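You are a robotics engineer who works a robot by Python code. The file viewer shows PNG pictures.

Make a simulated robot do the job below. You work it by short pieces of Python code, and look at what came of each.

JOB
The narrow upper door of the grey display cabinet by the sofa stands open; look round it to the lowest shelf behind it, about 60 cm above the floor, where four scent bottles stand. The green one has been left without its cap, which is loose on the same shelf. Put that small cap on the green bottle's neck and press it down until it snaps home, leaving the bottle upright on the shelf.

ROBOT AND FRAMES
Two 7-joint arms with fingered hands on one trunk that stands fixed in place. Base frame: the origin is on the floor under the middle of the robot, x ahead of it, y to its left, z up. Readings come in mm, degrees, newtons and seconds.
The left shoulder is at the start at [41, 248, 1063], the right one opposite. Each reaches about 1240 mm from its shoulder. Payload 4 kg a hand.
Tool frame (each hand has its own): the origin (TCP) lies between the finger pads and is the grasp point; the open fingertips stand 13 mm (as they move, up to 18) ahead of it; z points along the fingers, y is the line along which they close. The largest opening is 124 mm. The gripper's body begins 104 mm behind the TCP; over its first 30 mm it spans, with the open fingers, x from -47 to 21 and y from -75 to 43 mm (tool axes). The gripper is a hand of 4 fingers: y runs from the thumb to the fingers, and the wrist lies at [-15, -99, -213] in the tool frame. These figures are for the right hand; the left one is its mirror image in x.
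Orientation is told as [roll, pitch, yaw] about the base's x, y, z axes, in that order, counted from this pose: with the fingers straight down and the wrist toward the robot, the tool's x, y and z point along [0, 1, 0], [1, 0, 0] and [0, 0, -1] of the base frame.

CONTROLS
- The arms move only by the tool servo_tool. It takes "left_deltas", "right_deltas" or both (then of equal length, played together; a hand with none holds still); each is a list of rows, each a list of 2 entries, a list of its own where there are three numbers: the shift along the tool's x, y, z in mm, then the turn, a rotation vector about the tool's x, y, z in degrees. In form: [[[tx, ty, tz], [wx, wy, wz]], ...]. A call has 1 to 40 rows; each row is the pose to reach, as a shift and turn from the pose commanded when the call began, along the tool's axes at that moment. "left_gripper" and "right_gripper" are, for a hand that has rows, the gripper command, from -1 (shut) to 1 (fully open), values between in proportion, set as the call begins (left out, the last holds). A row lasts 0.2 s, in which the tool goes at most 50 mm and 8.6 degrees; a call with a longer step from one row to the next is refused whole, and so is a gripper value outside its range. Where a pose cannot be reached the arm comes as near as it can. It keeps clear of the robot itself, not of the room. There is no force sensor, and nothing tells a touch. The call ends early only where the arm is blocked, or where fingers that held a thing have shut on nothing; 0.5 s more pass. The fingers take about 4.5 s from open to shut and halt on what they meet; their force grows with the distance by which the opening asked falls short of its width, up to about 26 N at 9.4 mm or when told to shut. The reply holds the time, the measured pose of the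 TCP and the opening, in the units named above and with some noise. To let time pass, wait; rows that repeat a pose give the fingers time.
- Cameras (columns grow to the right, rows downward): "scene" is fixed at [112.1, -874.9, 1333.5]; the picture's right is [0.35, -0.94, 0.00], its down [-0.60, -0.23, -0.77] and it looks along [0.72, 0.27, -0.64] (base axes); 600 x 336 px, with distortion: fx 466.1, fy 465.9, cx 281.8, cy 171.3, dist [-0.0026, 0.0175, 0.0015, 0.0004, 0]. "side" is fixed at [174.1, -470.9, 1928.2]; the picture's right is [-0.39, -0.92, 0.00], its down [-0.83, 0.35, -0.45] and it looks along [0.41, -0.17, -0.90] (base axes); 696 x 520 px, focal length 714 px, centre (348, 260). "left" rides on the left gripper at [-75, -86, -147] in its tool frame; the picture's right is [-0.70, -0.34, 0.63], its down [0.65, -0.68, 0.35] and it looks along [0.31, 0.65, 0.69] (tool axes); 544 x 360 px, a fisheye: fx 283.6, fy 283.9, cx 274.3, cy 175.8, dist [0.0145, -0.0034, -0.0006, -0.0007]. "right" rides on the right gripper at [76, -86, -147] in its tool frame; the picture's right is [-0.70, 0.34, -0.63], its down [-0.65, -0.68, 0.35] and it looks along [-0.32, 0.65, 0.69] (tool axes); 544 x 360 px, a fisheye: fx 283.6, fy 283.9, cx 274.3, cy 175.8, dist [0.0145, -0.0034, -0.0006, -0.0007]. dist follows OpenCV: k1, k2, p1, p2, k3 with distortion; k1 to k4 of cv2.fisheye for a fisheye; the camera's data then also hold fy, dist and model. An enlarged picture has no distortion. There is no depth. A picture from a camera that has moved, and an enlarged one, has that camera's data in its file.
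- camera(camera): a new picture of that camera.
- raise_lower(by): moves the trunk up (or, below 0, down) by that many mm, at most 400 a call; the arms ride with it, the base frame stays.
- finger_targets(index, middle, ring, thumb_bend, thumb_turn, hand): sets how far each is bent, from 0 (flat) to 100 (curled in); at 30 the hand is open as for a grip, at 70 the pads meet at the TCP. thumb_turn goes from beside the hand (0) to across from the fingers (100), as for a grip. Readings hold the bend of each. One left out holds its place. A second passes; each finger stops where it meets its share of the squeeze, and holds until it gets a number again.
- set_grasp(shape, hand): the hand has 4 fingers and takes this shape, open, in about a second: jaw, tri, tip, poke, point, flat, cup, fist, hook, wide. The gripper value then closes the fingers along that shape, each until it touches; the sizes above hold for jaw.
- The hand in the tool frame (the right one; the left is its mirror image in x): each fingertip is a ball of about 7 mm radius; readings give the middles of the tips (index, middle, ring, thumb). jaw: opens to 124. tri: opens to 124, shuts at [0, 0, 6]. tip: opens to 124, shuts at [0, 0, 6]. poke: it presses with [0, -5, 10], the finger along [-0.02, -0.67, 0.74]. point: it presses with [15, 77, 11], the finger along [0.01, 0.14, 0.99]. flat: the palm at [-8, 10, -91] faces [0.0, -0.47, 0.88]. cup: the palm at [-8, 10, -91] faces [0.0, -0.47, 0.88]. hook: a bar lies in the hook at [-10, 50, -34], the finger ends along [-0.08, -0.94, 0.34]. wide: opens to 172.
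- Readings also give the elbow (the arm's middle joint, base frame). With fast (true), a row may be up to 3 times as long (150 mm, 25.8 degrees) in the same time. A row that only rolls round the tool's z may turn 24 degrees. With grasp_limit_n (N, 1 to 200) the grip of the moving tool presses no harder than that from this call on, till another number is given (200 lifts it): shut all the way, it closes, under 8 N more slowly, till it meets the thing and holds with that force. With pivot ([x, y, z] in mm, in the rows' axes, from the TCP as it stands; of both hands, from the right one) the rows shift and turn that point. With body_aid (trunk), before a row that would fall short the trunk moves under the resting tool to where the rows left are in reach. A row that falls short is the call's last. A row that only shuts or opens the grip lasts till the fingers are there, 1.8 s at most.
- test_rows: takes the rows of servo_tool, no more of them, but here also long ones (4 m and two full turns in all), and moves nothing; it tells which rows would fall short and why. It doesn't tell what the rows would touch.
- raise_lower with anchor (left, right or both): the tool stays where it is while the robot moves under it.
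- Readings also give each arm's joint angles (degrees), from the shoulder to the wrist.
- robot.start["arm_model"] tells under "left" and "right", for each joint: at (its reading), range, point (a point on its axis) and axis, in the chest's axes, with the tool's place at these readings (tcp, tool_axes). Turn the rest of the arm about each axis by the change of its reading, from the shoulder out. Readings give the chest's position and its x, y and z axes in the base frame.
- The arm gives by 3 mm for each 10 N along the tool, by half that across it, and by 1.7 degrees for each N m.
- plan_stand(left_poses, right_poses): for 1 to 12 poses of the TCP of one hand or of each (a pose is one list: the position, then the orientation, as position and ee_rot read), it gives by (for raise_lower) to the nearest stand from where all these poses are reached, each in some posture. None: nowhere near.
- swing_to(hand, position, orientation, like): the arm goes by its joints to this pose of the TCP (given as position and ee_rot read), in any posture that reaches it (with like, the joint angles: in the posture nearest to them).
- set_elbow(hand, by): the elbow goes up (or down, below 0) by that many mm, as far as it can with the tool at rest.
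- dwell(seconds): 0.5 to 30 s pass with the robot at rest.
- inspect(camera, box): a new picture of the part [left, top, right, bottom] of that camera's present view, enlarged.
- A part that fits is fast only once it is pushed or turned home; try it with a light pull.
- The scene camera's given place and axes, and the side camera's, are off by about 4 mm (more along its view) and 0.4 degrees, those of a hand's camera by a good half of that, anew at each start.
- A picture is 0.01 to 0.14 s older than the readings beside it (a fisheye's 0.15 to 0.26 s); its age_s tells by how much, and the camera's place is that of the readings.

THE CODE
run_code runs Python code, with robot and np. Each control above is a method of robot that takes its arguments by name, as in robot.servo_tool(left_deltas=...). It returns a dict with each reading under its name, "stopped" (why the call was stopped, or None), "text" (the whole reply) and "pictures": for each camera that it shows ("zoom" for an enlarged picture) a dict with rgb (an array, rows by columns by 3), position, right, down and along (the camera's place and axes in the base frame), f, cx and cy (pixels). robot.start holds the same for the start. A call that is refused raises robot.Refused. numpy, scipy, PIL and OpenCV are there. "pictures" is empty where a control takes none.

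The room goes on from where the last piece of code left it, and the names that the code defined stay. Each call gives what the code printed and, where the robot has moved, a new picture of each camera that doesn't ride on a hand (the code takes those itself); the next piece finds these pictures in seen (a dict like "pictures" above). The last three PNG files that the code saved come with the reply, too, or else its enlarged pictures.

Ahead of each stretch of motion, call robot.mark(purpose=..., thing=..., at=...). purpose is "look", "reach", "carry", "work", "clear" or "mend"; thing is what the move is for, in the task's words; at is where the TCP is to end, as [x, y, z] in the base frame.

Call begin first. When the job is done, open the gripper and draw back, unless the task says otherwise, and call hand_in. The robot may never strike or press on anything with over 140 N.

Request:
begin()

```text
The code runs in /workdir/runs/start0.
clock: 0.0
left_position: [837.5, -87.2, 921.0]
left_ee_rot: [0.2, 0.1, 0.0]
left_grip_width: 123.5
left_shape: jaw
left_bend: [30.0, 30.0, 30.0, 30.0, 98.0]
left_fingertips: [[-8.5, 69.8, 4.8], [8.9, 68.8, 5.0], [25.8, 70.1, 0.2], [0.3, -69.0, 1.1]]
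left_joint angles: [82.4, 11.8, -58.7, 89.0, 37.0, -98.8, 57.5]
left_elbow: [541.3, 322.1, 940.6]
right_position: [495.4, -610.1, 915.2]
right_ee_rot: [0.2, 0.2, -0.2]
right_grip_width: 124.0
right_shape: jaw
right_bend: [30.0, 30.0, 30.0, 30.0, 98.0]
right_fingertips: [[8.1, 69.8, 4.7], [-8.5, 69.1, 4.5], [-25.2, 70.1, 0.4], [-0.3, -68.6, 0.5]]
right_joint angles: [42.2, 118.4, -41.7, 126.4, 90.5, -37.9, 25.9]
right_elbow: [-61.0, -718.1, 1269.2]
trunk travel left (down, up): [-227.0, 251.0]
chest position: [6.8, -3.4, 1067.6]
chest axes: [[0.9879, 0.0002, -0.1552], [0.0004, 1.0, 0.004], [0.1552, -0.004, 0.9879]]
at 0 s; pictures: scene, side
```

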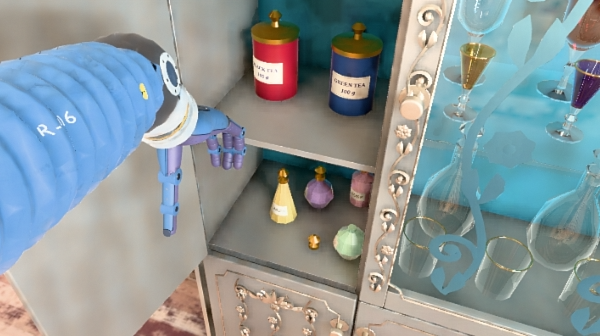

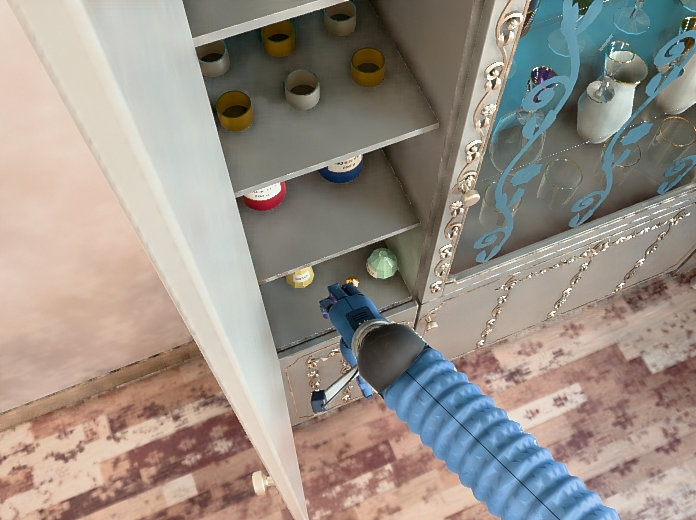

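```python
from PIL import Image
import json
print(robot.start.keys())
print(robot.start['arm_model'])
for k,p in robot.start['pictures'].items():
    print(k,{a:b for a,b in p.items() if a!='rgb'})
z1=robot.inspect(camera='scene',box=[260,150,380,280])
z2=robot.inspect(camera='side',box=[300,220,420,320])
for z in (z1,z2):
    p=z['pictures']['zoom']; print(p['rgb'].shape,{a:b for a,b in p.items() if a!='rgb'})
r=robot.camera(camera='right')
print(r['text'])
Image.fromarray(z1['pictures']['zoom']['rgb']).save('a.png')
Image.fromarray(z2['pictures']['zoom']['rgb']).save('b.png')
Image.fromarray(r['pictures']['right']['rgb']).save('c.png')
```

```text
dict_keys(['stopped', 'text', 'clock', 'left_position', 'left_ee_rot', 'left_grip_width', 'left_shape', 'left_bend', 'left_fingertips', 'left_joint angles', 'left_elbow', 'right_position', 'right_ee_rot', 'right_grip_width', 'right_shape', 'right_bend', 'right_fingertips', 'right_joint angles', 'right_elbow', 'trunk travel left (down, up)', 'chest position', 'chest axes', 'pictures', 'arm_model'])
{'left': {'at': [82.39, 11.82, -58.66, 89.0, 37.04, -98.81, 57.49], 'range': [[-66.0, 170.0], [-23.0, 147.0], [-147.0, 147.0], [2.0, 144.0], [-164.0, 164.0], [-115.0, 115.0], [-172.0, 172.0]], 'point': [[35.3, 167.0, 0.8], [35.4, 252.3, 0.5], [186.8, 284.1, -19.2], [549.0, 327.8, -47.0], [623.7, 208.2, 24.0], [707.5, -62.9, 185.4], [747.1, -63.2, 147.3]], 'axis': [[-0.0006, -1.0, 0.0039], [0.1282, 0.0038, 0.9917], [-0.9708, -0.2038, 0.1263], [-0.0041, -0.5125, -0.8587], [-0.2566, 0.8305, -0.4944], [-0.5855, -0.5406, -0.6041], [-0.7206, 0.0057, 0.6933]], 'slides': [False, False, False, False, False, False, False], 'tcp': [839.0, -79.4, -9.4], 'tool_axes': [[0.0015, 1.0, -0.0067], [0.9874, -0.0004, 0.1583], [0.1583, -0.0068, -0.9874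]]}, 'right': {'at': [42.23, 118.44, -41.72, 126.42, 90.51, -37.87, 25.93], 'range': [[-66.0, 170.0], [-23.0, 147.0], [-147.0, 147.0], [2.0, 144.0], [-164.0, 164.0], [-115.0, 115.0], [-172.0, 172.0]], 'point': [[35.1, -158.5, 2.1], [35.1, -243.8, 2.4], [-15.2, -380.8, 57.8], [-97.9, -711.9, 189.6], [59.4, -703.7, 178.4], [370.2, -617.0, 129.0], [409.8, -617.3, 90.8]], 'axis': [[-0.0006, -1.0, 0.0039], [-0.7376, -0.0022, -0.6752], [-0.3221, -0.8777, 0.3548], [0.0479, 0.3591, 0.9321], [0.9521, 0.2658, -0.1514], [0.3017, -0.8978, 0.3208], [0.7205, -0.0057, -0.6935]], 'slides': [False, False, False, False, False, False, False], 'tcp': [501.7, -603.4, -66.0], 'tool_axes': [[0.0017, 1.0, -0.0065], [0.9874, -0.0006, 0.1581], [0.1581, -0.0067, -0.9874]]}}
scene {'position': array([ 112.1, -874.9, 1333.5]), 'right': array([ 0.352, -0.936,  0.   ]), 'down': array([-0.6016, -0.2262, -0.7661]), 'along': array([ 0.7171,  0.2697, -0.6427]), 'f': 466.1, 'cx': 281.8, 'cy': 171.3, 'fy': 465.9, 'dist': array([-0.0026,  0.0175,  0.0015,  0.0004,  0.    ]), 'model': 'radial', 'age_s': 0.037}
right {'position': array([ 409.9, -535.2, 1061.4]), 'right': array([ 0.3381, -0.6965,  0.6329]), 'down': array([-0.6818, -0.6448, -0.3455]), 'along': array([ 0.6487, -0.3147, -0.6929]), 'f': 283.6, 'cx': 274.3, 'cy': 175.8, 'fy': 283.9, 'dist': array([ 0.0145, -0.0034, -0.0006, -0.0007]), 'model': 'fisheye', 'age_s': 0.187}
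left {'position': array([ 751.4, -162.6, 1067.7]), 'right': array([-0.3385, -0.6959, -0.6334]), 'down': array([-0.6817,  0.6454, -0.3447]), 'along': array([ 0.6486,  0.3151, -0.6928]), 'f': 283.6, 'cx': 274.3, 'cy': 175.8, 'fy': 283.9, 'dist': array([ 0.0145, -0.0034, -0.0006, -0.0007]), 'model': 'fisheye', 'age_s': 0.181}
side {'position': array([ 174.1, -470.9, 1928.2]), 'right': array([-0.3876, -0.9218,  0.    ]), 'down': array([-0.8251,  0.347 , -0.4458]), 'along': array([ 0.4109, -0.1728, -0.8951]), 'f': 714.3, 'cx': 348.0, 'cy': 260.0, 'age_s': 0.044}
(332, 600, 3) {'position': array([ 112.1, -874.9, 1333.5]), 'right': array([ 0.352, -0.936,  0.   ]), 'down': array([-0.6016, -0.2262, -0.7661]), 'along': array([ 0.7171,  0.2697, -0.6427]), 'f': 1189.7, 'cx': 202.4, 'cy': 54.5, 'age_s': 0.037}
(520, 696, 3) {'position': array([ 174.1, -470.9, 1928.2]), 'right': array([-0.3876, -0.9218,  0.    ]), 'down': array([-0.8251,  0.347 , -0.4458]), 'along': array([ 0.4109, -0.1728, -0.8951]), 'f': 3714.6, 'cx': 285.6, 'cy': 208.0, 'age_s': 0.044}
taken
at 0 s; pictures: a.png, b.png, c.png
```

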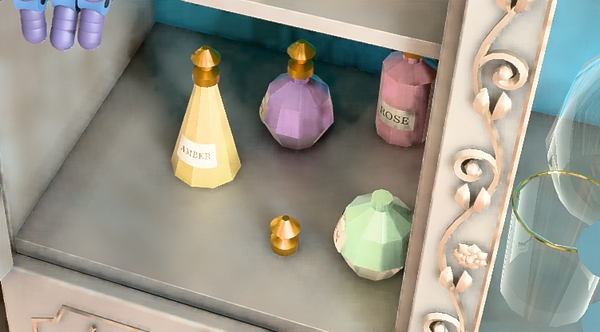

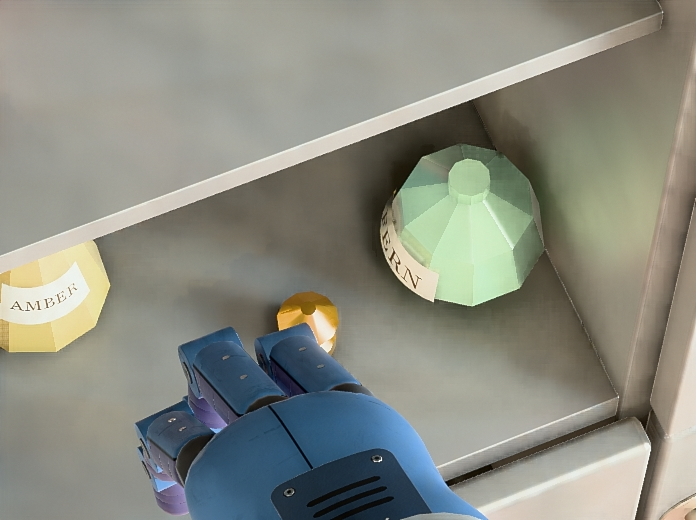

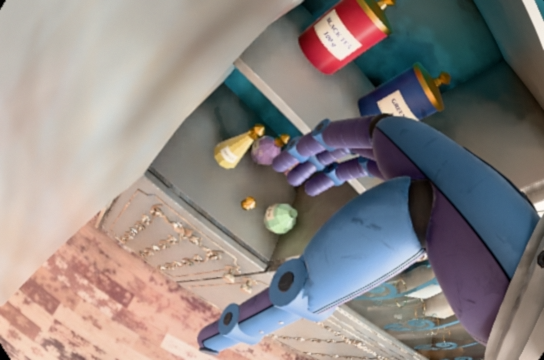

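```python
def zoom(cam,box,name=None,scale=1):
    z=robot.inspect(camera=cam,box=box)['pictures']['zoom']
    if name:
        im=Image.fromarray(z['rgb'])
        if scale!=1: im=im.resize((int(im.width*scale),int(im.height*scale)),Image.LANCZOS)
        im.save(name)
    print(cam,box,z['rgb'].shape,{k:z[k] for k in ('f','cx','cy','position','right','down','along')})
    return z
zs=zoom('scene',[285,212,385,268],'a.png',2)
zd=zoom('side',[315,225,431,312],'b.png',1.5)
zr=zoom('right',[225,180,315,240],'c.png',2)
```

```text
scene [285, 212, 385, 268] (332, 600, 3) {'f': 2759.2, 'cx': -14.9, 'cy': -240.7, 'position': array([ 112.1, -874.9, 1333.5]), 'right': array([ 0.352, -0.936,  0.   ]), 'down': array([-0.6016, -0.2262, -0.7661]), 'along': array([ 0.7171,  0.2697, -0.6427])}
side [315, 225, 431, 312] (520, 696, 3) {'f': 4269.6, 'cx': 198.6, 'cy': 209.2, 'position': array([ 174.1, -470.9, 1928.2]), 'right': array([-0.3876, -0.9218,  0.    ]), 'down': array([-0.8251,  0.347 , -0.4458]), 'along': array([ 0.4109, -0.1728, -0.8951])}
right [225, 180, 315, 240] (544, 544, 3) {'f': 1672.2, 'cx': 298.4, 'cy': 65.1, 'position': array([ 409.9, -535.2, 1061.4]), 'right': array([ 0.3381, -0.6965,  0.6329]), 'down': array([-0.6818, -0.6448, -0.3455]), 'along': array([ 0.6487, -0.3147, -0.6929])}
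at 0 s; pictures: a.png, b.png, c.png
```

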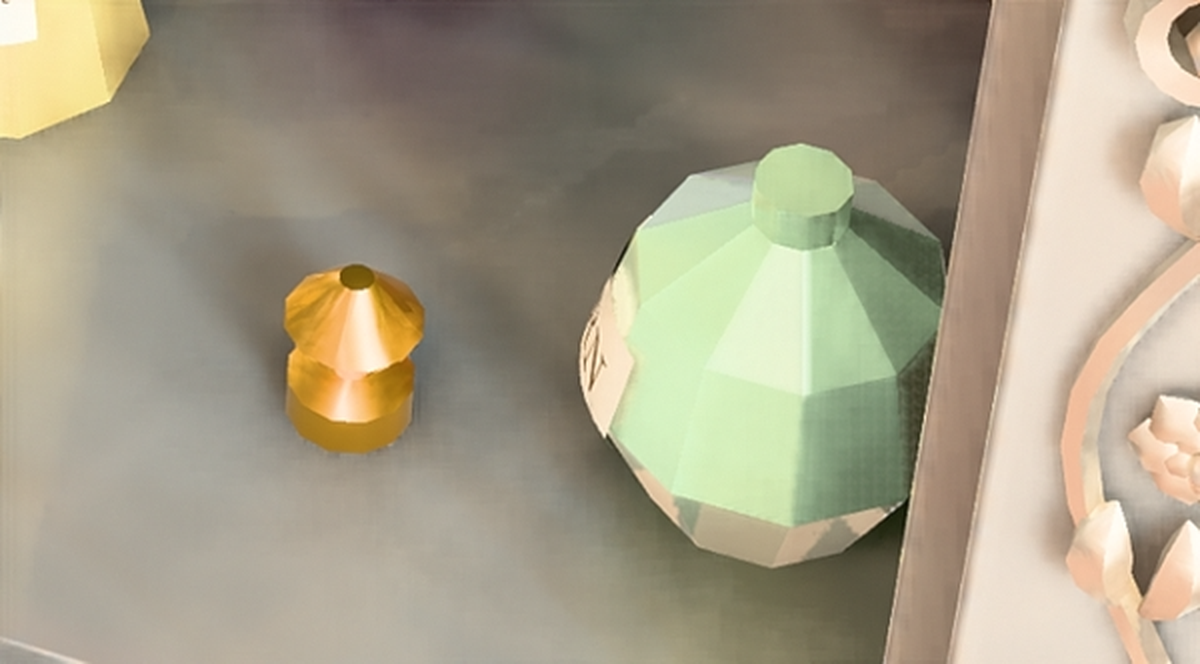

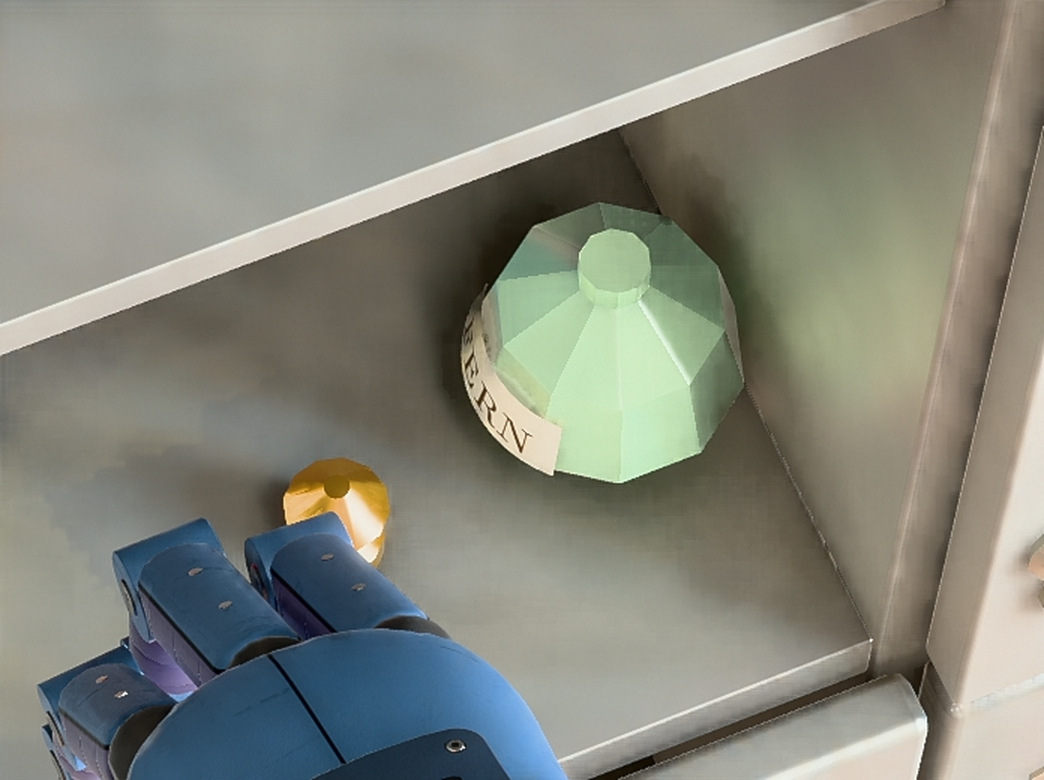

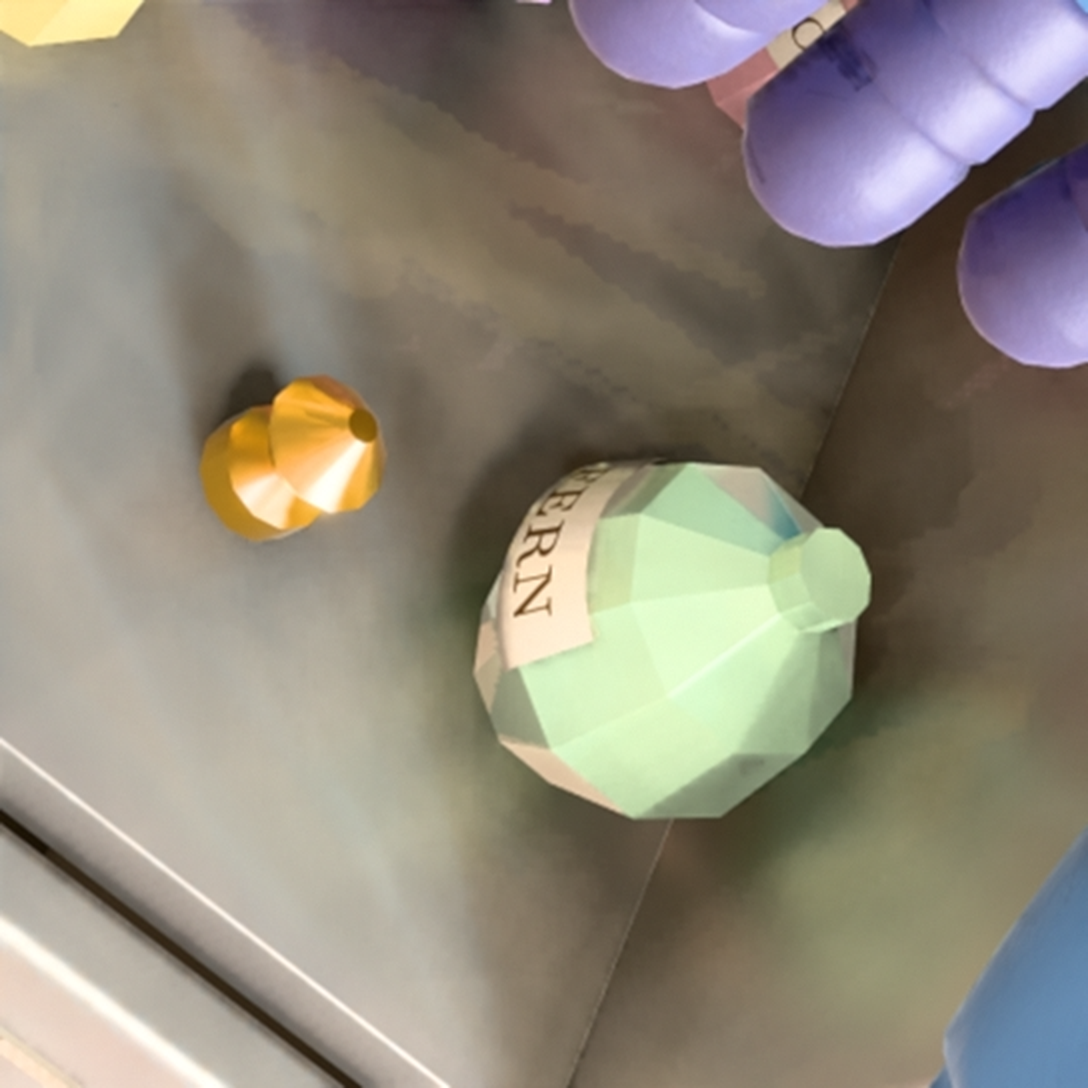

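```python
import cv2
def ray(p,u,v):
    f=p['f']; fy=p.get('fy',f)
    if p.get('model')=='fisheye':
        K=np.array([[f,0,p['cx']],[0,fy,p['cy']],[0,0,1.]])
        x,y=cv2.fisheye.undistortPoints(np.array([[[u,v]]],float),K,np.array(p['dist'],float))[0,0]
    elif p.get('model')=='radial':
        K=np.array([[f,0,p['cx']],[0,fy,p['cy']],[0,0,1.]])
        x,y=cv2.undistortPoints(np.array([[[u,v]]],float),K,np.array(p['dist'],float))[0,0]
    else:
        x,y=(u-p['cx'])/f,(v-p['cy'])/f
    d=x*np.array(p['right'])+y*np.array(p['down'])+np.array(p['along'])
    return np.array(p['position'],float),d/np.linalg.norm(d)
def tri(*rays):
    A=np.zeros((3,3));b=np.zeros(3)
    for o,d in rays:
        M=np.eye(3)-np.outer(d,d);A+=M;b+=M@o
    X=np.linalg.solve(A,b)
    return X,[round(float(np.linalg.norm(np.cross(X-o,d))),1) for o,d in rays]
def onz(r,z):
    o,d=r; return o+d*(z-o[2])/d[2]
def proj(p,X):
    X=np.atleast_2d(np.array(X,float))-p['position']
    c=np.stack([X@p['right'],X@p['down'],X@p['along']],1)
    f=p['f']; fy=p.get('fy',f)
    K=np.array([[f,0,p['cx']],[0,fy,p['cy']],[0,0,1.]])
    if p.get('model')=='fisheye':
        return cv2.fisheye.projectPoints(c[None],np.zeros(3),np.zeros(3),K,np.array(p['dist'],float))[0][0]
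    d=np.array(p['dist'],float) if p.get('model')=='radial' else np.zeros(5)
    return cv2.projectPoints(c,np.zeros(3),np.zeros(3),K,d)[0][:,0]
np.set_printoptions(precision=1,suppress=True)
def R_(p,u,v,s): return ray(p,(u+.5)/s-.5,(v+.5)/s-.5)
cap=[R_(zs,357,276,2),R_(zd,337,487,1.5),R_(zr,362,425,2)]
neck=[R_(zs,803,180,2),R_(zd,614,261,1.5),R_(zr,836,577,2)]
for n,rs in (('cap',cap),('neck',neck)):
    print(n,tri(*rs),tri(rs[0],rs[1]),tri(rs[0],rs[2]),tri(rs[1],rs[2]))
S=robot.start['pictures']
Image.fromarray(S['scene']['rgb']).resize((1800,1008),Image.LANCZOS).save('a.png')
Image.fromarray(S['side']['rgb']).resize((1392,1040),Image.LANCZOS).save('b.png')
Image.fromarray(S['right']['rgb']).resize((1632,1080),Image.LANCZOS).save('c.png')
```

```text
cap (array([ 724., -713.,  637.]), [1.8, 1.5, 1.6]) (array([ 725.3, -712.7,  636.4]), [1.4, 1.4]) (array([ 723.4, -713.8,  637.8]), [1.5, 1.5]) (array([ 723.1, -712.5,  636.8]), [1.3, 1.3])
neck (array([ 733.1, -783.3,  678.1]), [1.9, 2.3, 1.8]) (array([ 735.3, -783. ,  676.1]), [1.8, 1.8]) (array([ 732.7, -784.4,  678.7]), [1.4, 1.4]) (array([ 730.8, -781.5,  680.4]), [1.7, 1.7])
at 0 s; pictures: a.png, b.png, c.png
```

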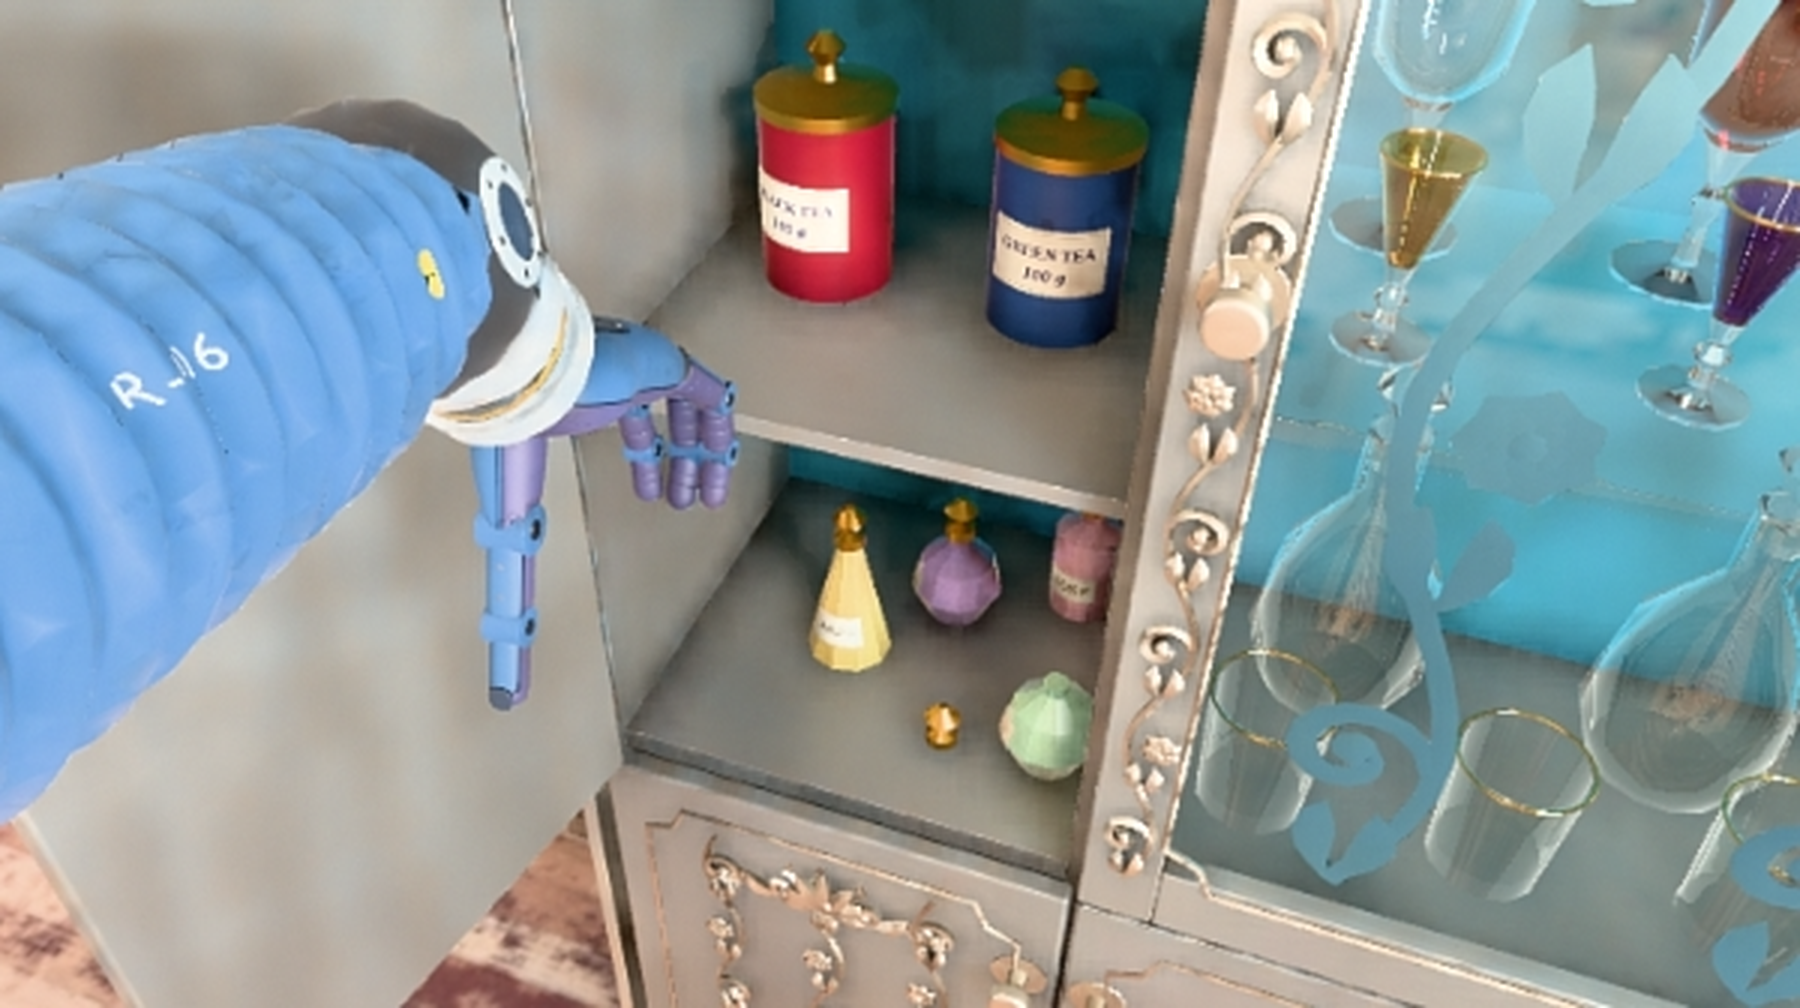

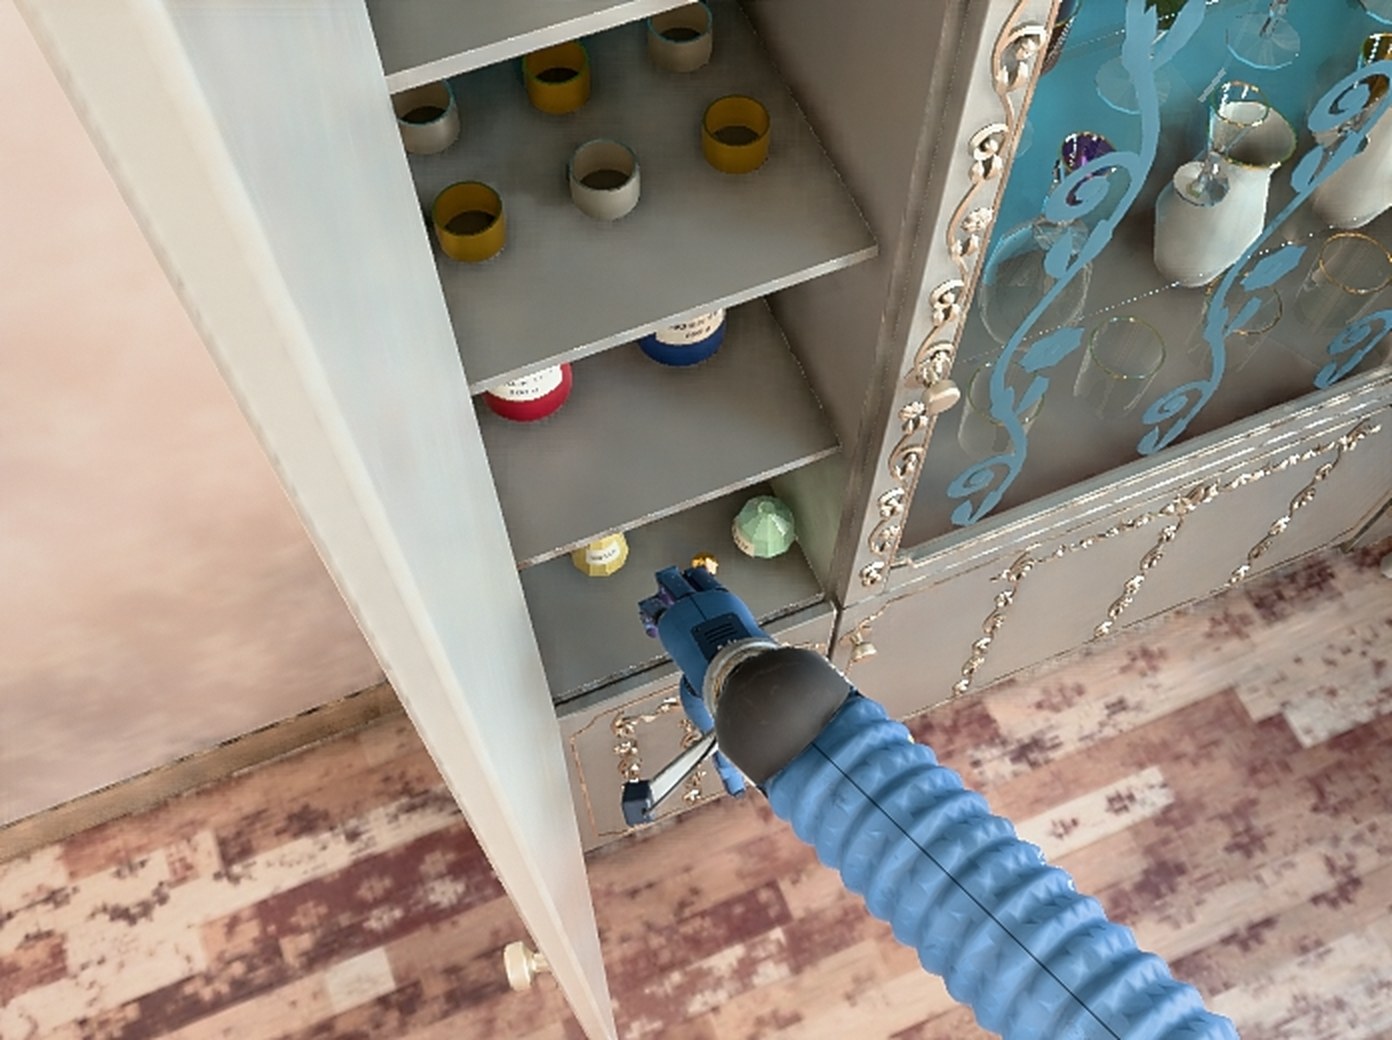

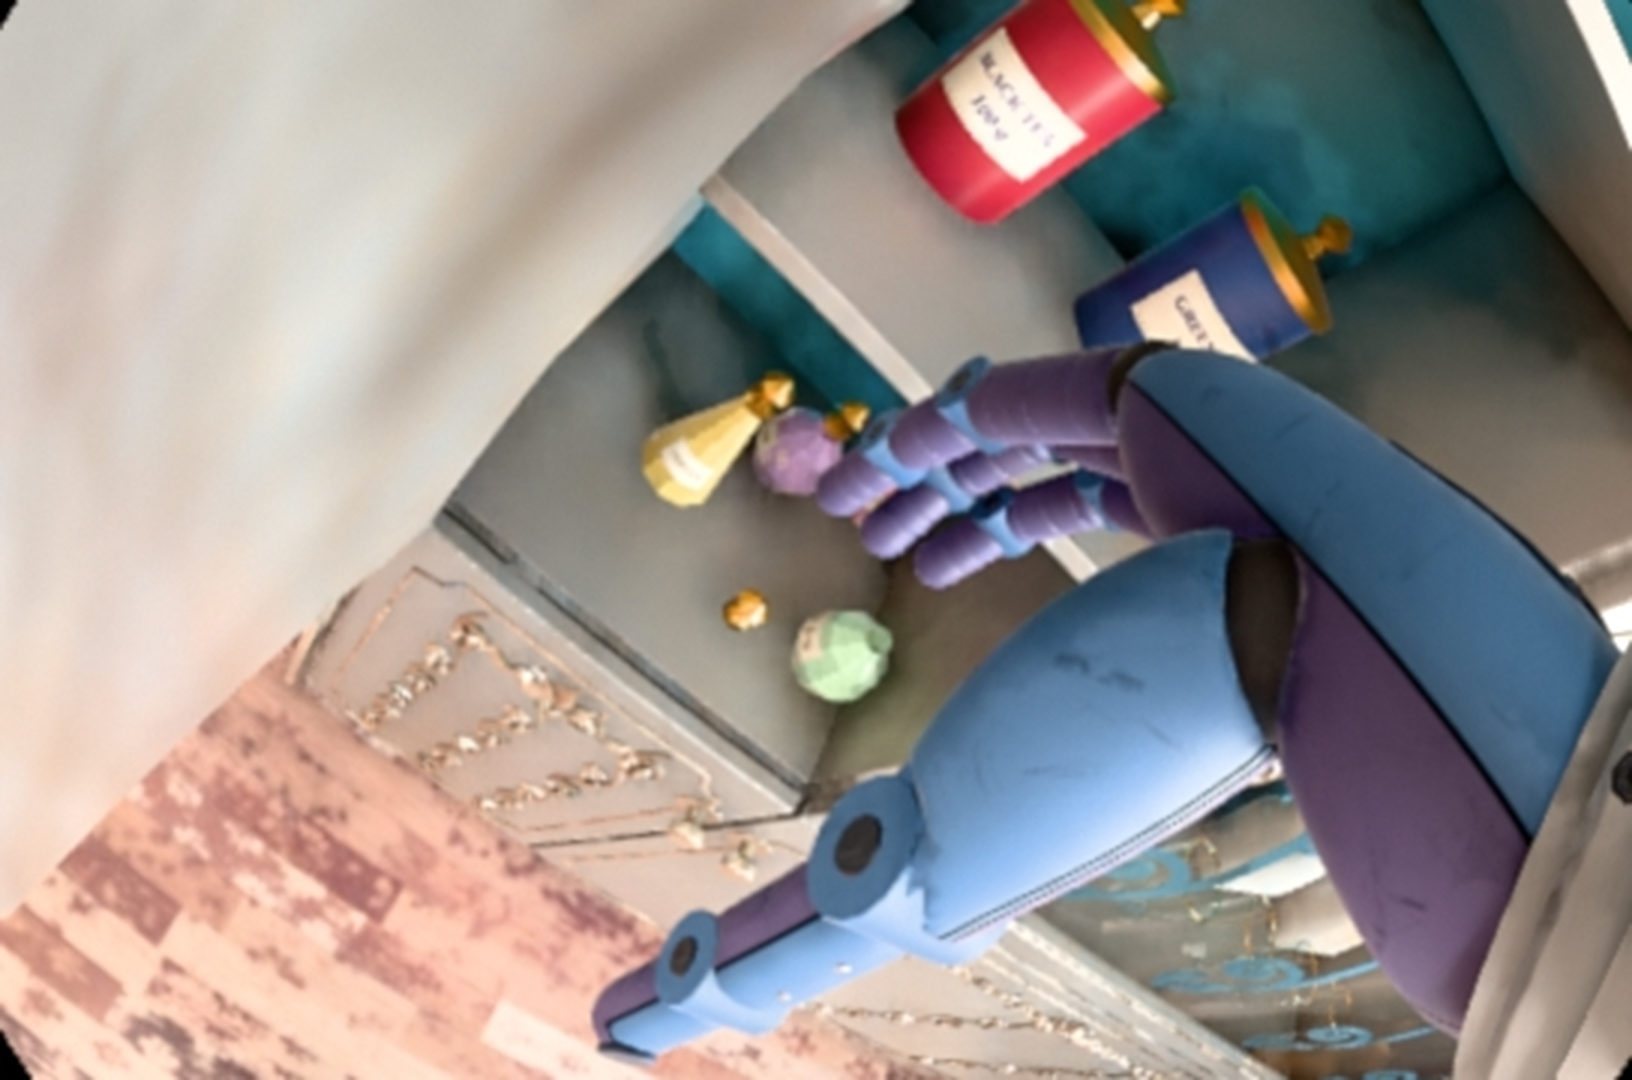

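```python
sc=lambda u,v:R_(S['scene'],u,v,3)
sd=lambda u,v:R_(S['side'],u,v,2)
rt=lambda u,v:R_(S['right'],u,v,3)
print('lower door top right front corner',tri(sc(1068,886),sd(834,610),rt(797,812)))
print('shelf front right', tri(R_(zd,870,640,1.5),rt(808,780)))
print('shelf front left', tri(sc(628,730),rt(452,497)))
for z in (600,605,610):
    print(z,'front edge',onz(sc(628,730),z),onz(sc(1070,864),z),onz(R_(zd,870,640,1.5),z),onz(sd(556,698),z),'back left',onz(sc(790,478),z), 'right wall',onz(R_(zd,620,130,1.5),z))
print('upper shelf left front',tri(sc(745,425),rt(720,177)))
for z in (840,860,880,900):
    print(z,onz(sc(745,421),z),onz(sc(1122,500),z),'|',onz(sd(838,445),z),onz(sd(520,562),z),'|',onz(rt(720,177),z),onz(rt(935,385),z))
print('amber top',tri(sc(849,508),rt(787,381)))
print('purple top',tri(sc(961,500),rt(865,411)))
print('door hinge bottom',onz(sc(622,765),590),'door bottom',onz(sc(400,1000),590),onz(sd(556,712),590),onz(sd(616,1036),590))
print(tri(sc(622,765),rt(432,522)))
```

```text
lower door top right front corner (array([ 636.1, -818.9,  603.2]), [5.5, 3.6, 4.5])
shelf front right (array([ 653.6, -812.5,  609.2]), [0.9, 0.9])
shelf front left (array([ 642.6, -519.5,  624.5]), [0.5, 0.5])
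600 front edge [ 661.5 -507.3  600. ] [ 660.4 -818.8  600. ] [ 657.9 -814.5  600. ] [ 658.3 -525.4  600. ] back left [ 959.1 -505.6  600. ] right wall [ 799.  -815.8  600. ]
605 front edge [ 657.7 -509.9  605. ] [ 656.7 -819.2  605. ] [ 656.1 -813.2  605. ] [ 656.5 -525.2  605. ] back left [ 953.3 -508.1  605. ] right wall [ 796.7 -814.5  605. ]
610 front edge [ 654.  -512.4  610. ] [ 652.9 -819.6  610. ] [ 654.2 -811.9  610. ] [ 654.7 -525.   610. ] back left [ 947.6 -510.6  610. ] right wall [ 794.3 -813.2  610. ]
upper shelf left front (array([ 875.1, -507.2,  727.4]), [11.1, 11.1])
840 [ 723.1 -580.4  840. ] [ 728.8 -806.7  840. ] | [ 693.7 -823.6  840. ] [ 695.2 -529.4  840. ] | [ 730.9 -514.4  840. ] [ 736.  -654.7  840. ]
860 [ 698.4 -592.3  860. ] [ 703.8 -809.5  860. ] | [ 684.1 -817.1  860. ] [ 685.6 -528.3  860. ] | [ 701.9 -516.2  860. ] [ 706.5 -643.9  860. ]
880 [ 673.6 -604.3  880. ] [ 678.8 -812.2  880. ] | [ 674.6 -810.6  880. ] [ 676.  -527.3  880. ] | [ 672.9 -518.1  880. ] [ 677.  -633.1  880. ]
900 [ 648.8 -616.2  900. ] [ 653.8 -815.   900. ] | [ 665.  -804.1  900. ] [ 666.5 -526.2  900. ] | [ 643.9 -520.   900. ] [ 647.6 -622.3  900. ]
amber top (array([ 789.9, -621.4,  730.4]), [1.6, 1.6])
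purple top (array([ 847.1, -683.7,  710.7]), [2.2, 2.2])
door hinge bottom [ 639.5 -513.1  590. ] door bottom [ 436.7 -473.8  590. ] [ 648.4 -520.8  590. ] [ 345.2 -465.4  590. ]
(array([ 632.3, -518.8,  601.4]), [0.9, 0.9])
at 0 s; pictures: none, as the robot has not moved
```

```python
from scipy.spatial.transform import Rotation as Rot, Slerp
from PIL import ImageDraw
R0=np.array([[0,1,0],[1,0,0],[0,0,-1.]]).T
def Rof(rpy): return Rot.from_euler('xyz',rpy,degrees=True).as_matrix()@R0
def rpyof(R): return Rot.from_matrix(R@R0.T).as_euler('xyz',degrees=True)
def overlay(z,pts,name,scale=2,lines=()):
    im=Image.fromarray(z['rgb']);im=im.resize((int(im.width*scale),int(im.height*scale)),Image.LANCZOS)
    d=ImageDraw.Draw(im)
    for k,X in pts.items():
        u,v=(proj(z,X)[0]+.5)*scale-.5
        d.ellipse([u-3,v-3,u+3,v+3],outline=(255,0,0));d.text((u+5,v-5),str(k),fill=(255,0,0))
    for L in lines:
        uv=(proj(z,L)+.5)*scale-.5
        d.line([tuple(q) for q in uv],fill=(255,0,0),width=1)
    im.save(name)
st=robot.start
P=np.array(st['right_position']);Rr=Rof(st['right_ee_rot'])
pts={n:P+Rr@np.array(t) for n,t in zip('imrt',st['right_fingertips'])}
pts['w']=P+Rr@np.array([-15,-99,-213]);pts['cam']=P+Rr@np.array([76,-86,-147]);pts['tcp']=P
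h1=zoom('scene',[60,30,340,245]);h2=zoom('side',[290,270,470,425])
overlay(h1,pts,'a.png',2.5);overlay(h2,pts,'b.png',2)
l=robot.camera(camera='left')['pictures']['left'];overlay(l,{},'c.png',2)
```

```text
scene [60, 30, 340, 245] (332, 600, 3) {'f': 718.3, 'cx': 426.0, 'cy': 218.2, 'position': array([ 112.1, -874.9, 1333.5]), 'right': array([ 0.4, -0.9,  0. ]), 'down': array([-0.6, -0.2, -0.8]), 'along': array([ 0.7,  0.3, -0.6])}
side [290, 270, 470, 425] (520, 696, 3) {'f': 2396.5, 'cx': 240.6, 'cy': -33.5, 'position': array([ 174.1, -470.9, 1928.2]), 'right': array([-0.4, -0.9,  0. ]), 'down': array([-0.8,  0.3, -0.4]), 'along': array([ 0.4, -0.2, -0.9])}
at 0 s; pictures: a.png, b.png, c.png
```

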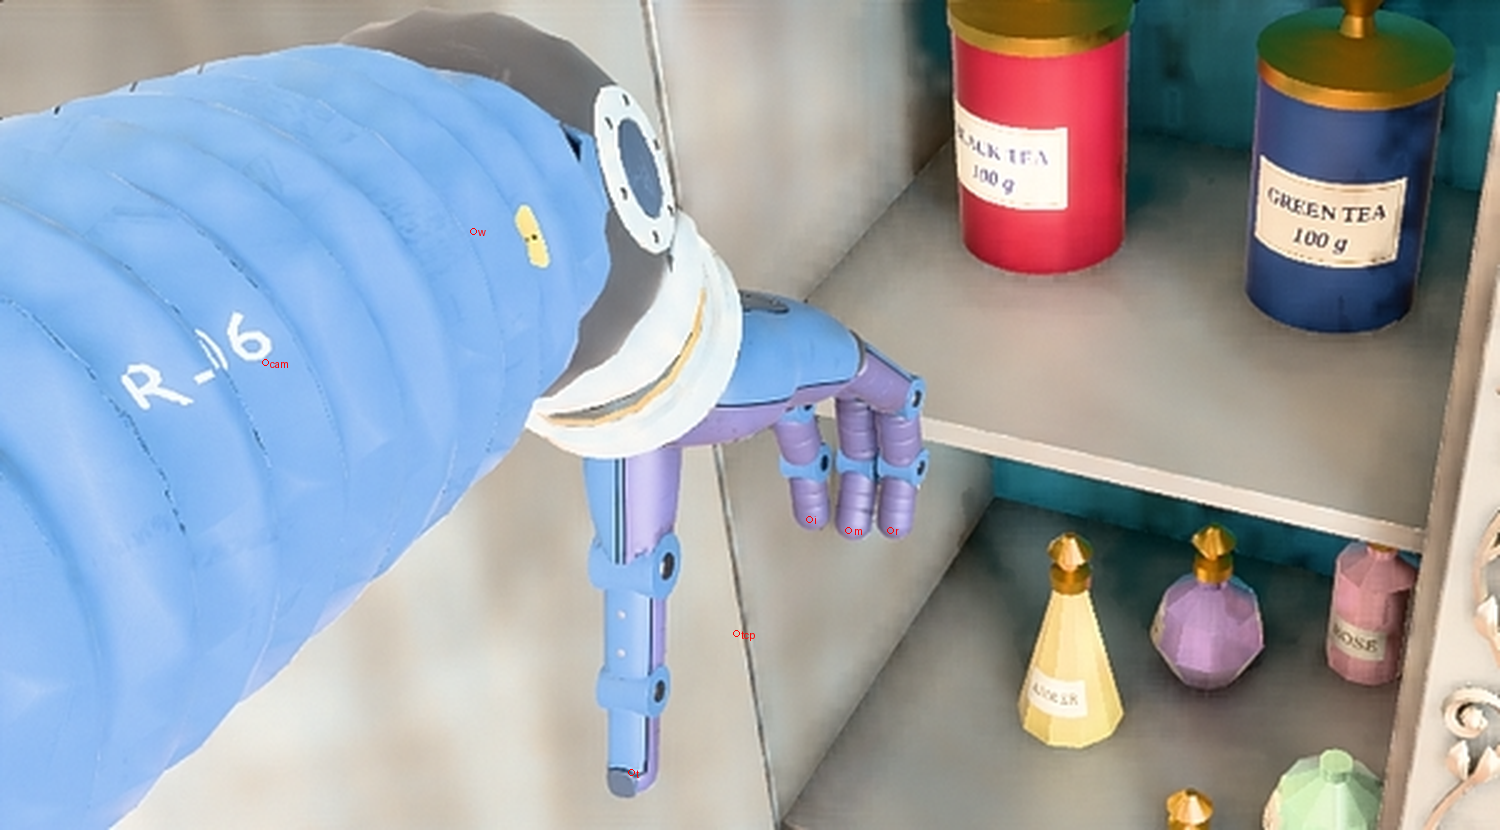

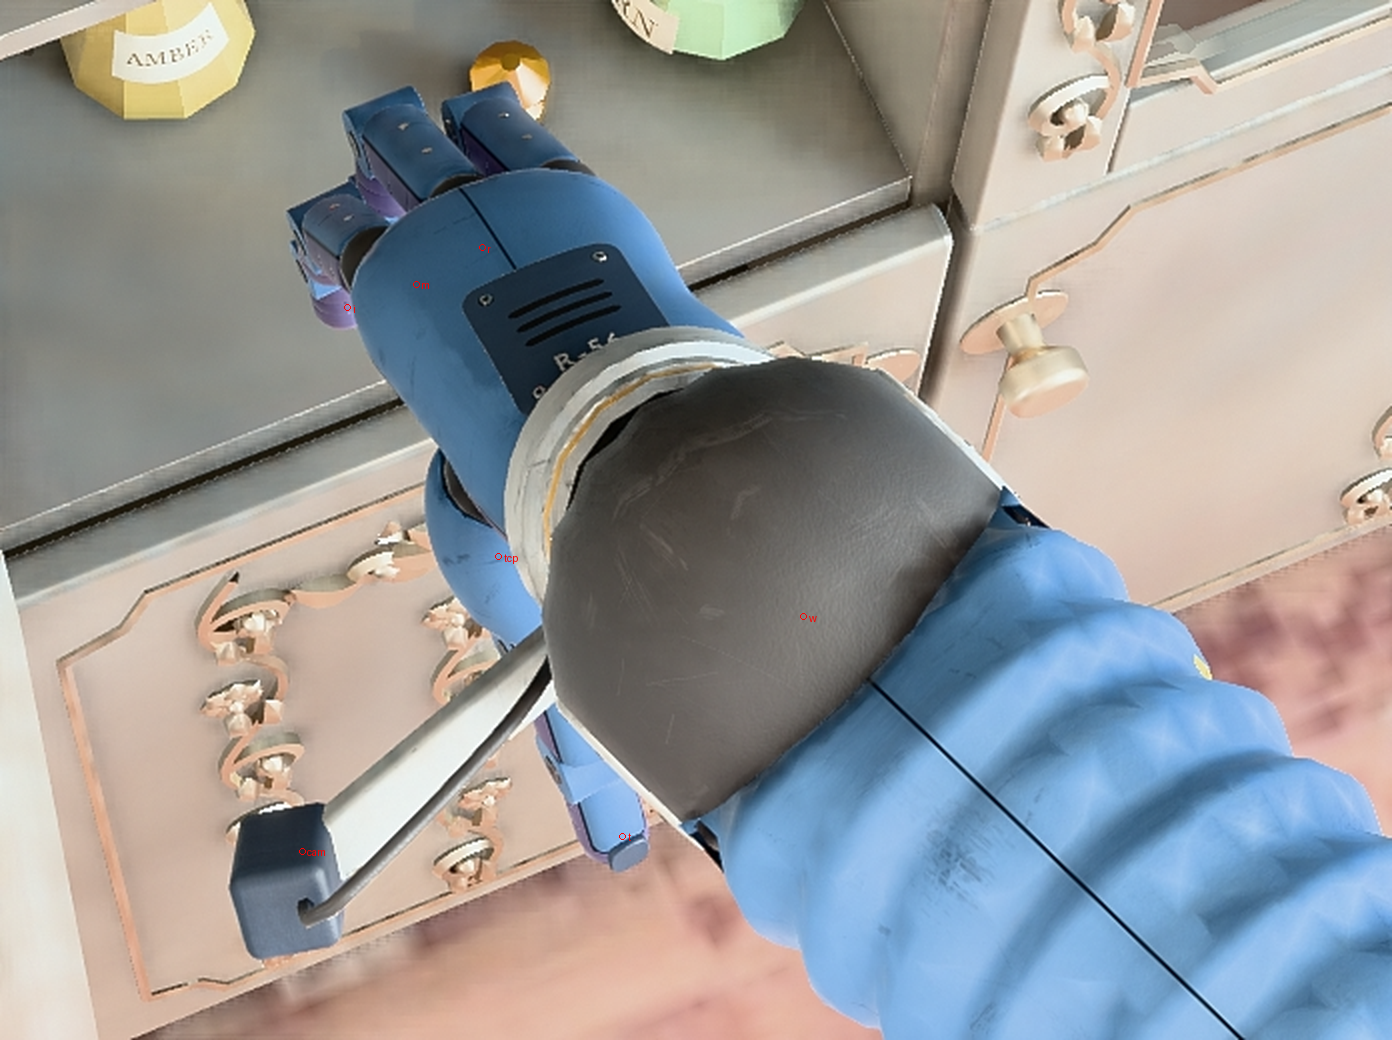

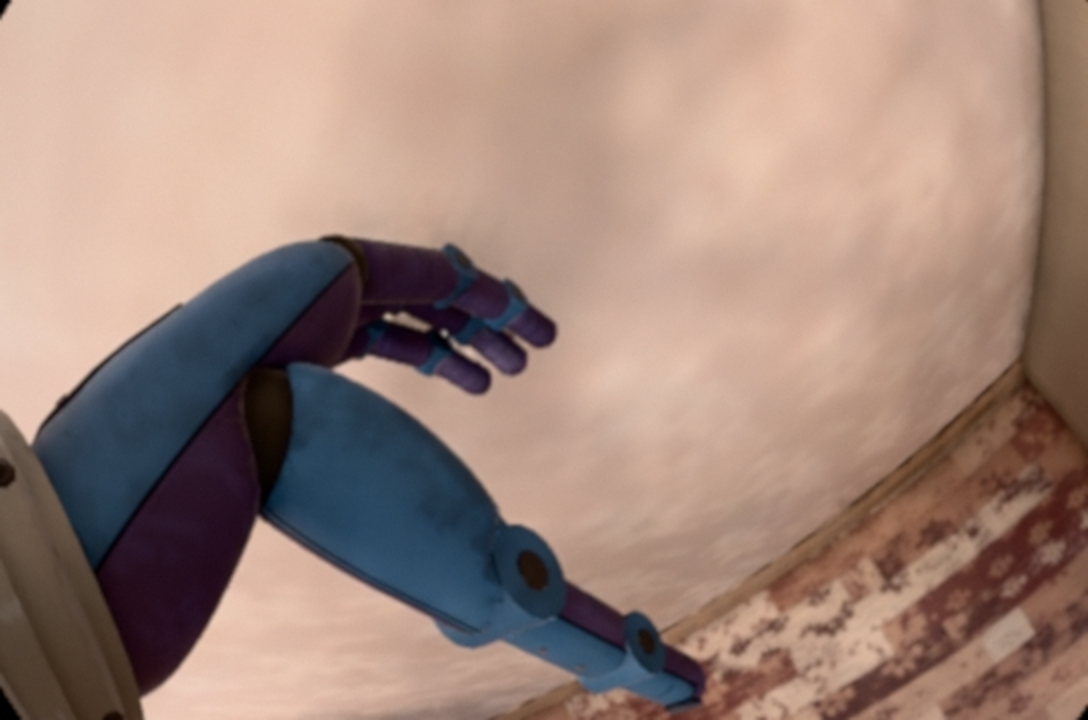

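```python
CAP=np.array([724,-713,604.]);NECK=np.array([733,-783.3,678.])
def seg(a,b,r,n=5,r2=None):
    a=np.array(a,float);b=np.array(b,float);r2=r if r2 is None else r2
    return [(a+(b-a)*t,r+(r2-r)*t) for t in np.linspace(0,1,n)]
HM={'wrist':[(np.array([-15,-99,-213.]),50)]+seg([-15,-99,-213],[-15,-60,-161],42),
 'palm':seg([5,-40,-135],[8,25,-92],17)+seg([-30,-40,-135],[-31,35,-92],17)+seg([-12,-40,-138],[-12,38,-95],18),
 'cam':[(np.array([80,-94,-156.]),22)]+seg([20,-65,-165],[76,-86,-147],10),
 'ring_open':seg([-36,42,-85],[-33,72,-52],11)+seg([-33,72,-52],[-25,70,0],9),
 'ring_curl':seg([-36,42,-85],[-33,32,-40],11)+seg([-33,32,-40],[-25,-10,-40],9),
 'mid_open':seg([-12,42,-85],[-11,78,-52],11)+seg([-11,78,-52],[-9,69,5],9),
 'index':seg([14,30,-80],[12,52,-42],10)+seg([12,52,-42],[6,26,9],8),
 'thumb':seg([5,-25,-105],[2,-42,-50],17,r2=12)+seg([2,-42,-50],[0,-26,8],9,r2=8)}
BOX={'wall':([634,-2000,0],[1000,-812,2000]),'up':([674,-812,862],[1000,-510,882]),'shelf':([634,-812,0],[1000,-510,605]),'left':([634,-515,0],[1000,-490,2000])}
def dbox(p,b):
    lo,hi=np.array(b[0]),np.array(b[1]);q=np.maximum(lo-p,p-hi)
    return np.linalg.norm(np.maximum(q,0))+min(q.max(),0)
def dseg(p,a,b):
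    a=np.array(a,float);b=np.array(b,float);t=np.clip((p-a)@(b-a)/((b-a)@(b-a)),0,1);return np.linalg.norm(p-a-t*(b-a))
def obst(p,green=True):
    d={k:dbox(p,b) for k,b in BOX.items()}
    d['door']=dseg(p[:2],[640,-520],[335,-464])
    d['amber']=min(dseg(p,[790,-621,605],[790,-621,720])-13,dseg(p,[790,-621,605],[790,-621,630])-30)
    d['knob']=np.linalg.norm(p-np.array([615,-848,1010]))-25
    if green:d['green']=min(np.linalg.norm(p-np.array([733,-783,637]))-32,np.linalg.norm(p-np.array([733,-783,672]))-10)
    return d
def clear(P,R,green=True,elbow=None):
    best={}
    items=[(k,P+R@c,r) for k,L in HM.items() for c,r in L]
    if elbow is not None:
        items+=[('fore',c,r) for c,r in seg(P+R@np.array([-15,-99,-213.]),elbow,48,10,75)]
        items+=[('upper',c,r) for c,r in seg([41,-248,1063],elbow,85,10,80)]
    for k,p,r in items:
        for o,d in obst(p,green).items():
            if o not in best or d-r<best[o][0]:best[o]=(round(float(d-r)),k)
    return best
def Rg(yaw,roll,pitch=0):
    return Rot.from_euler('z',yaw,degrees=True).as_matrix()@R0@Rot.from_euler('y',-roll,degrees=True).as_matrix()@Rot.from_euler('x',-pitch,degrees=True).as_matrix()
print('knob',tri(sc(1233,330),sd(942,398)))
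for yaw in (25,35,45,55):
  for roll in (25,35,45,55):
    R=Rg(yaw,roll);Pn=NECK+[0,0,10]-R@np.array([3,0,8.])
    c=clear(Pn,R,False);w=Pn+R@np.array([-15,-99,-213.])
    print(yaw,roll,'wrist',w,'cam',Pn+R@np.array([76,-86,-147.]),c['wall'],c['up'],'view',round(dseg(w,S['scene']['position'],NECK)))
```

```text
knob (array([ 609.7, -850.7, 1031. ]), [1.8, 1.8])
25 25 wrist [ 610.7 -755.3  895.9] cam [ 599.4 -700.3  797.6] (7, 'thumb') (-19, 'wrist') view 80
25 35 wrist [ 595.9 -723.6  879.4] cam [ 592.2 -684.9  773.1] (7, 'thumb') (-3, 'wrist') view 92
25 45 wrist [ 582.6 -695.   857. ] cam [ 586.9 -673.5  746. ] (8, 'thumb') (16, 'wrist') view 112
25 55 wrist [ 571.1 -670.4  829.5] cam [ 583.7 -666.6  717.1] (8, 'thumb') (38, 'wrist') view 135
35 25 wrist [ 607.7 -776.9  895.9] cam [ 587.  -724.8  797.6] (-6, 'wrist') (-17, 'wrist') view 67
35 35 wrist [ 587.7 -748.3  879.4] cam [ 577.3 -710.8  773.1] (4, 'thumb') (3, 'wrist') view 68
35 45 wrist [ 569.6 -722.5  857. ] cam [ 570.1 -700.6  746. ] (4, 'thumb') (24, 'wrist') view 85
35 55 wrist [ 554.  -700.2  829.5] cam [ 565.7 -694.3  717.1] (4, 'thumb') (47, 'wrist') view 109
45 25 wrist [ 608.5 -798.8  895.9] cam [ 579.1 -751.   797.6] (-22, 'wrist') (-16, 'wrist') view 60
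45 35 wrist [ 583.8 -774.1  879.4] cam [ 567.  -739.   773.1] (1, 'thumb') (7, 'wrist') view 46
45 45 wrist [ 561.5 -751.8  857. ] cam [ 558.2 -730.1  746. ] (1, 'thumb') (30, 'wrist') view 56
45 55 wrist [ 542.3 -732.6  829.5] cam [ 552.8 -724.7  717.1] (1, 'thumb') (55, 'wrist') view 82
55 25 wrist [ 613.1 -820.2  895.9] cam [ 575.8 -778.2  797.6] (-40, 'wrist') (-18, 'wrist') view 64
55 35 wrist [ 584.5 -800.1  879.4] cam [ 561.9 -768.5  773.1] (-15, 'wrist') (8, 'wrist') view 32
55 45 wrist [ 558.6 -782.1  857. ] cam [ 551.6 -761.3  746. ] (-2, 'thumb') (33, 'wrist') view 27
55 55 wrist [ 536.4 -766.5  829.5] cam [ 545.4 -756.9  717.1] (-2, 'thumb') (59, 'palm') view 57
at 0 s; pictures: none, as the robot has not moved
```

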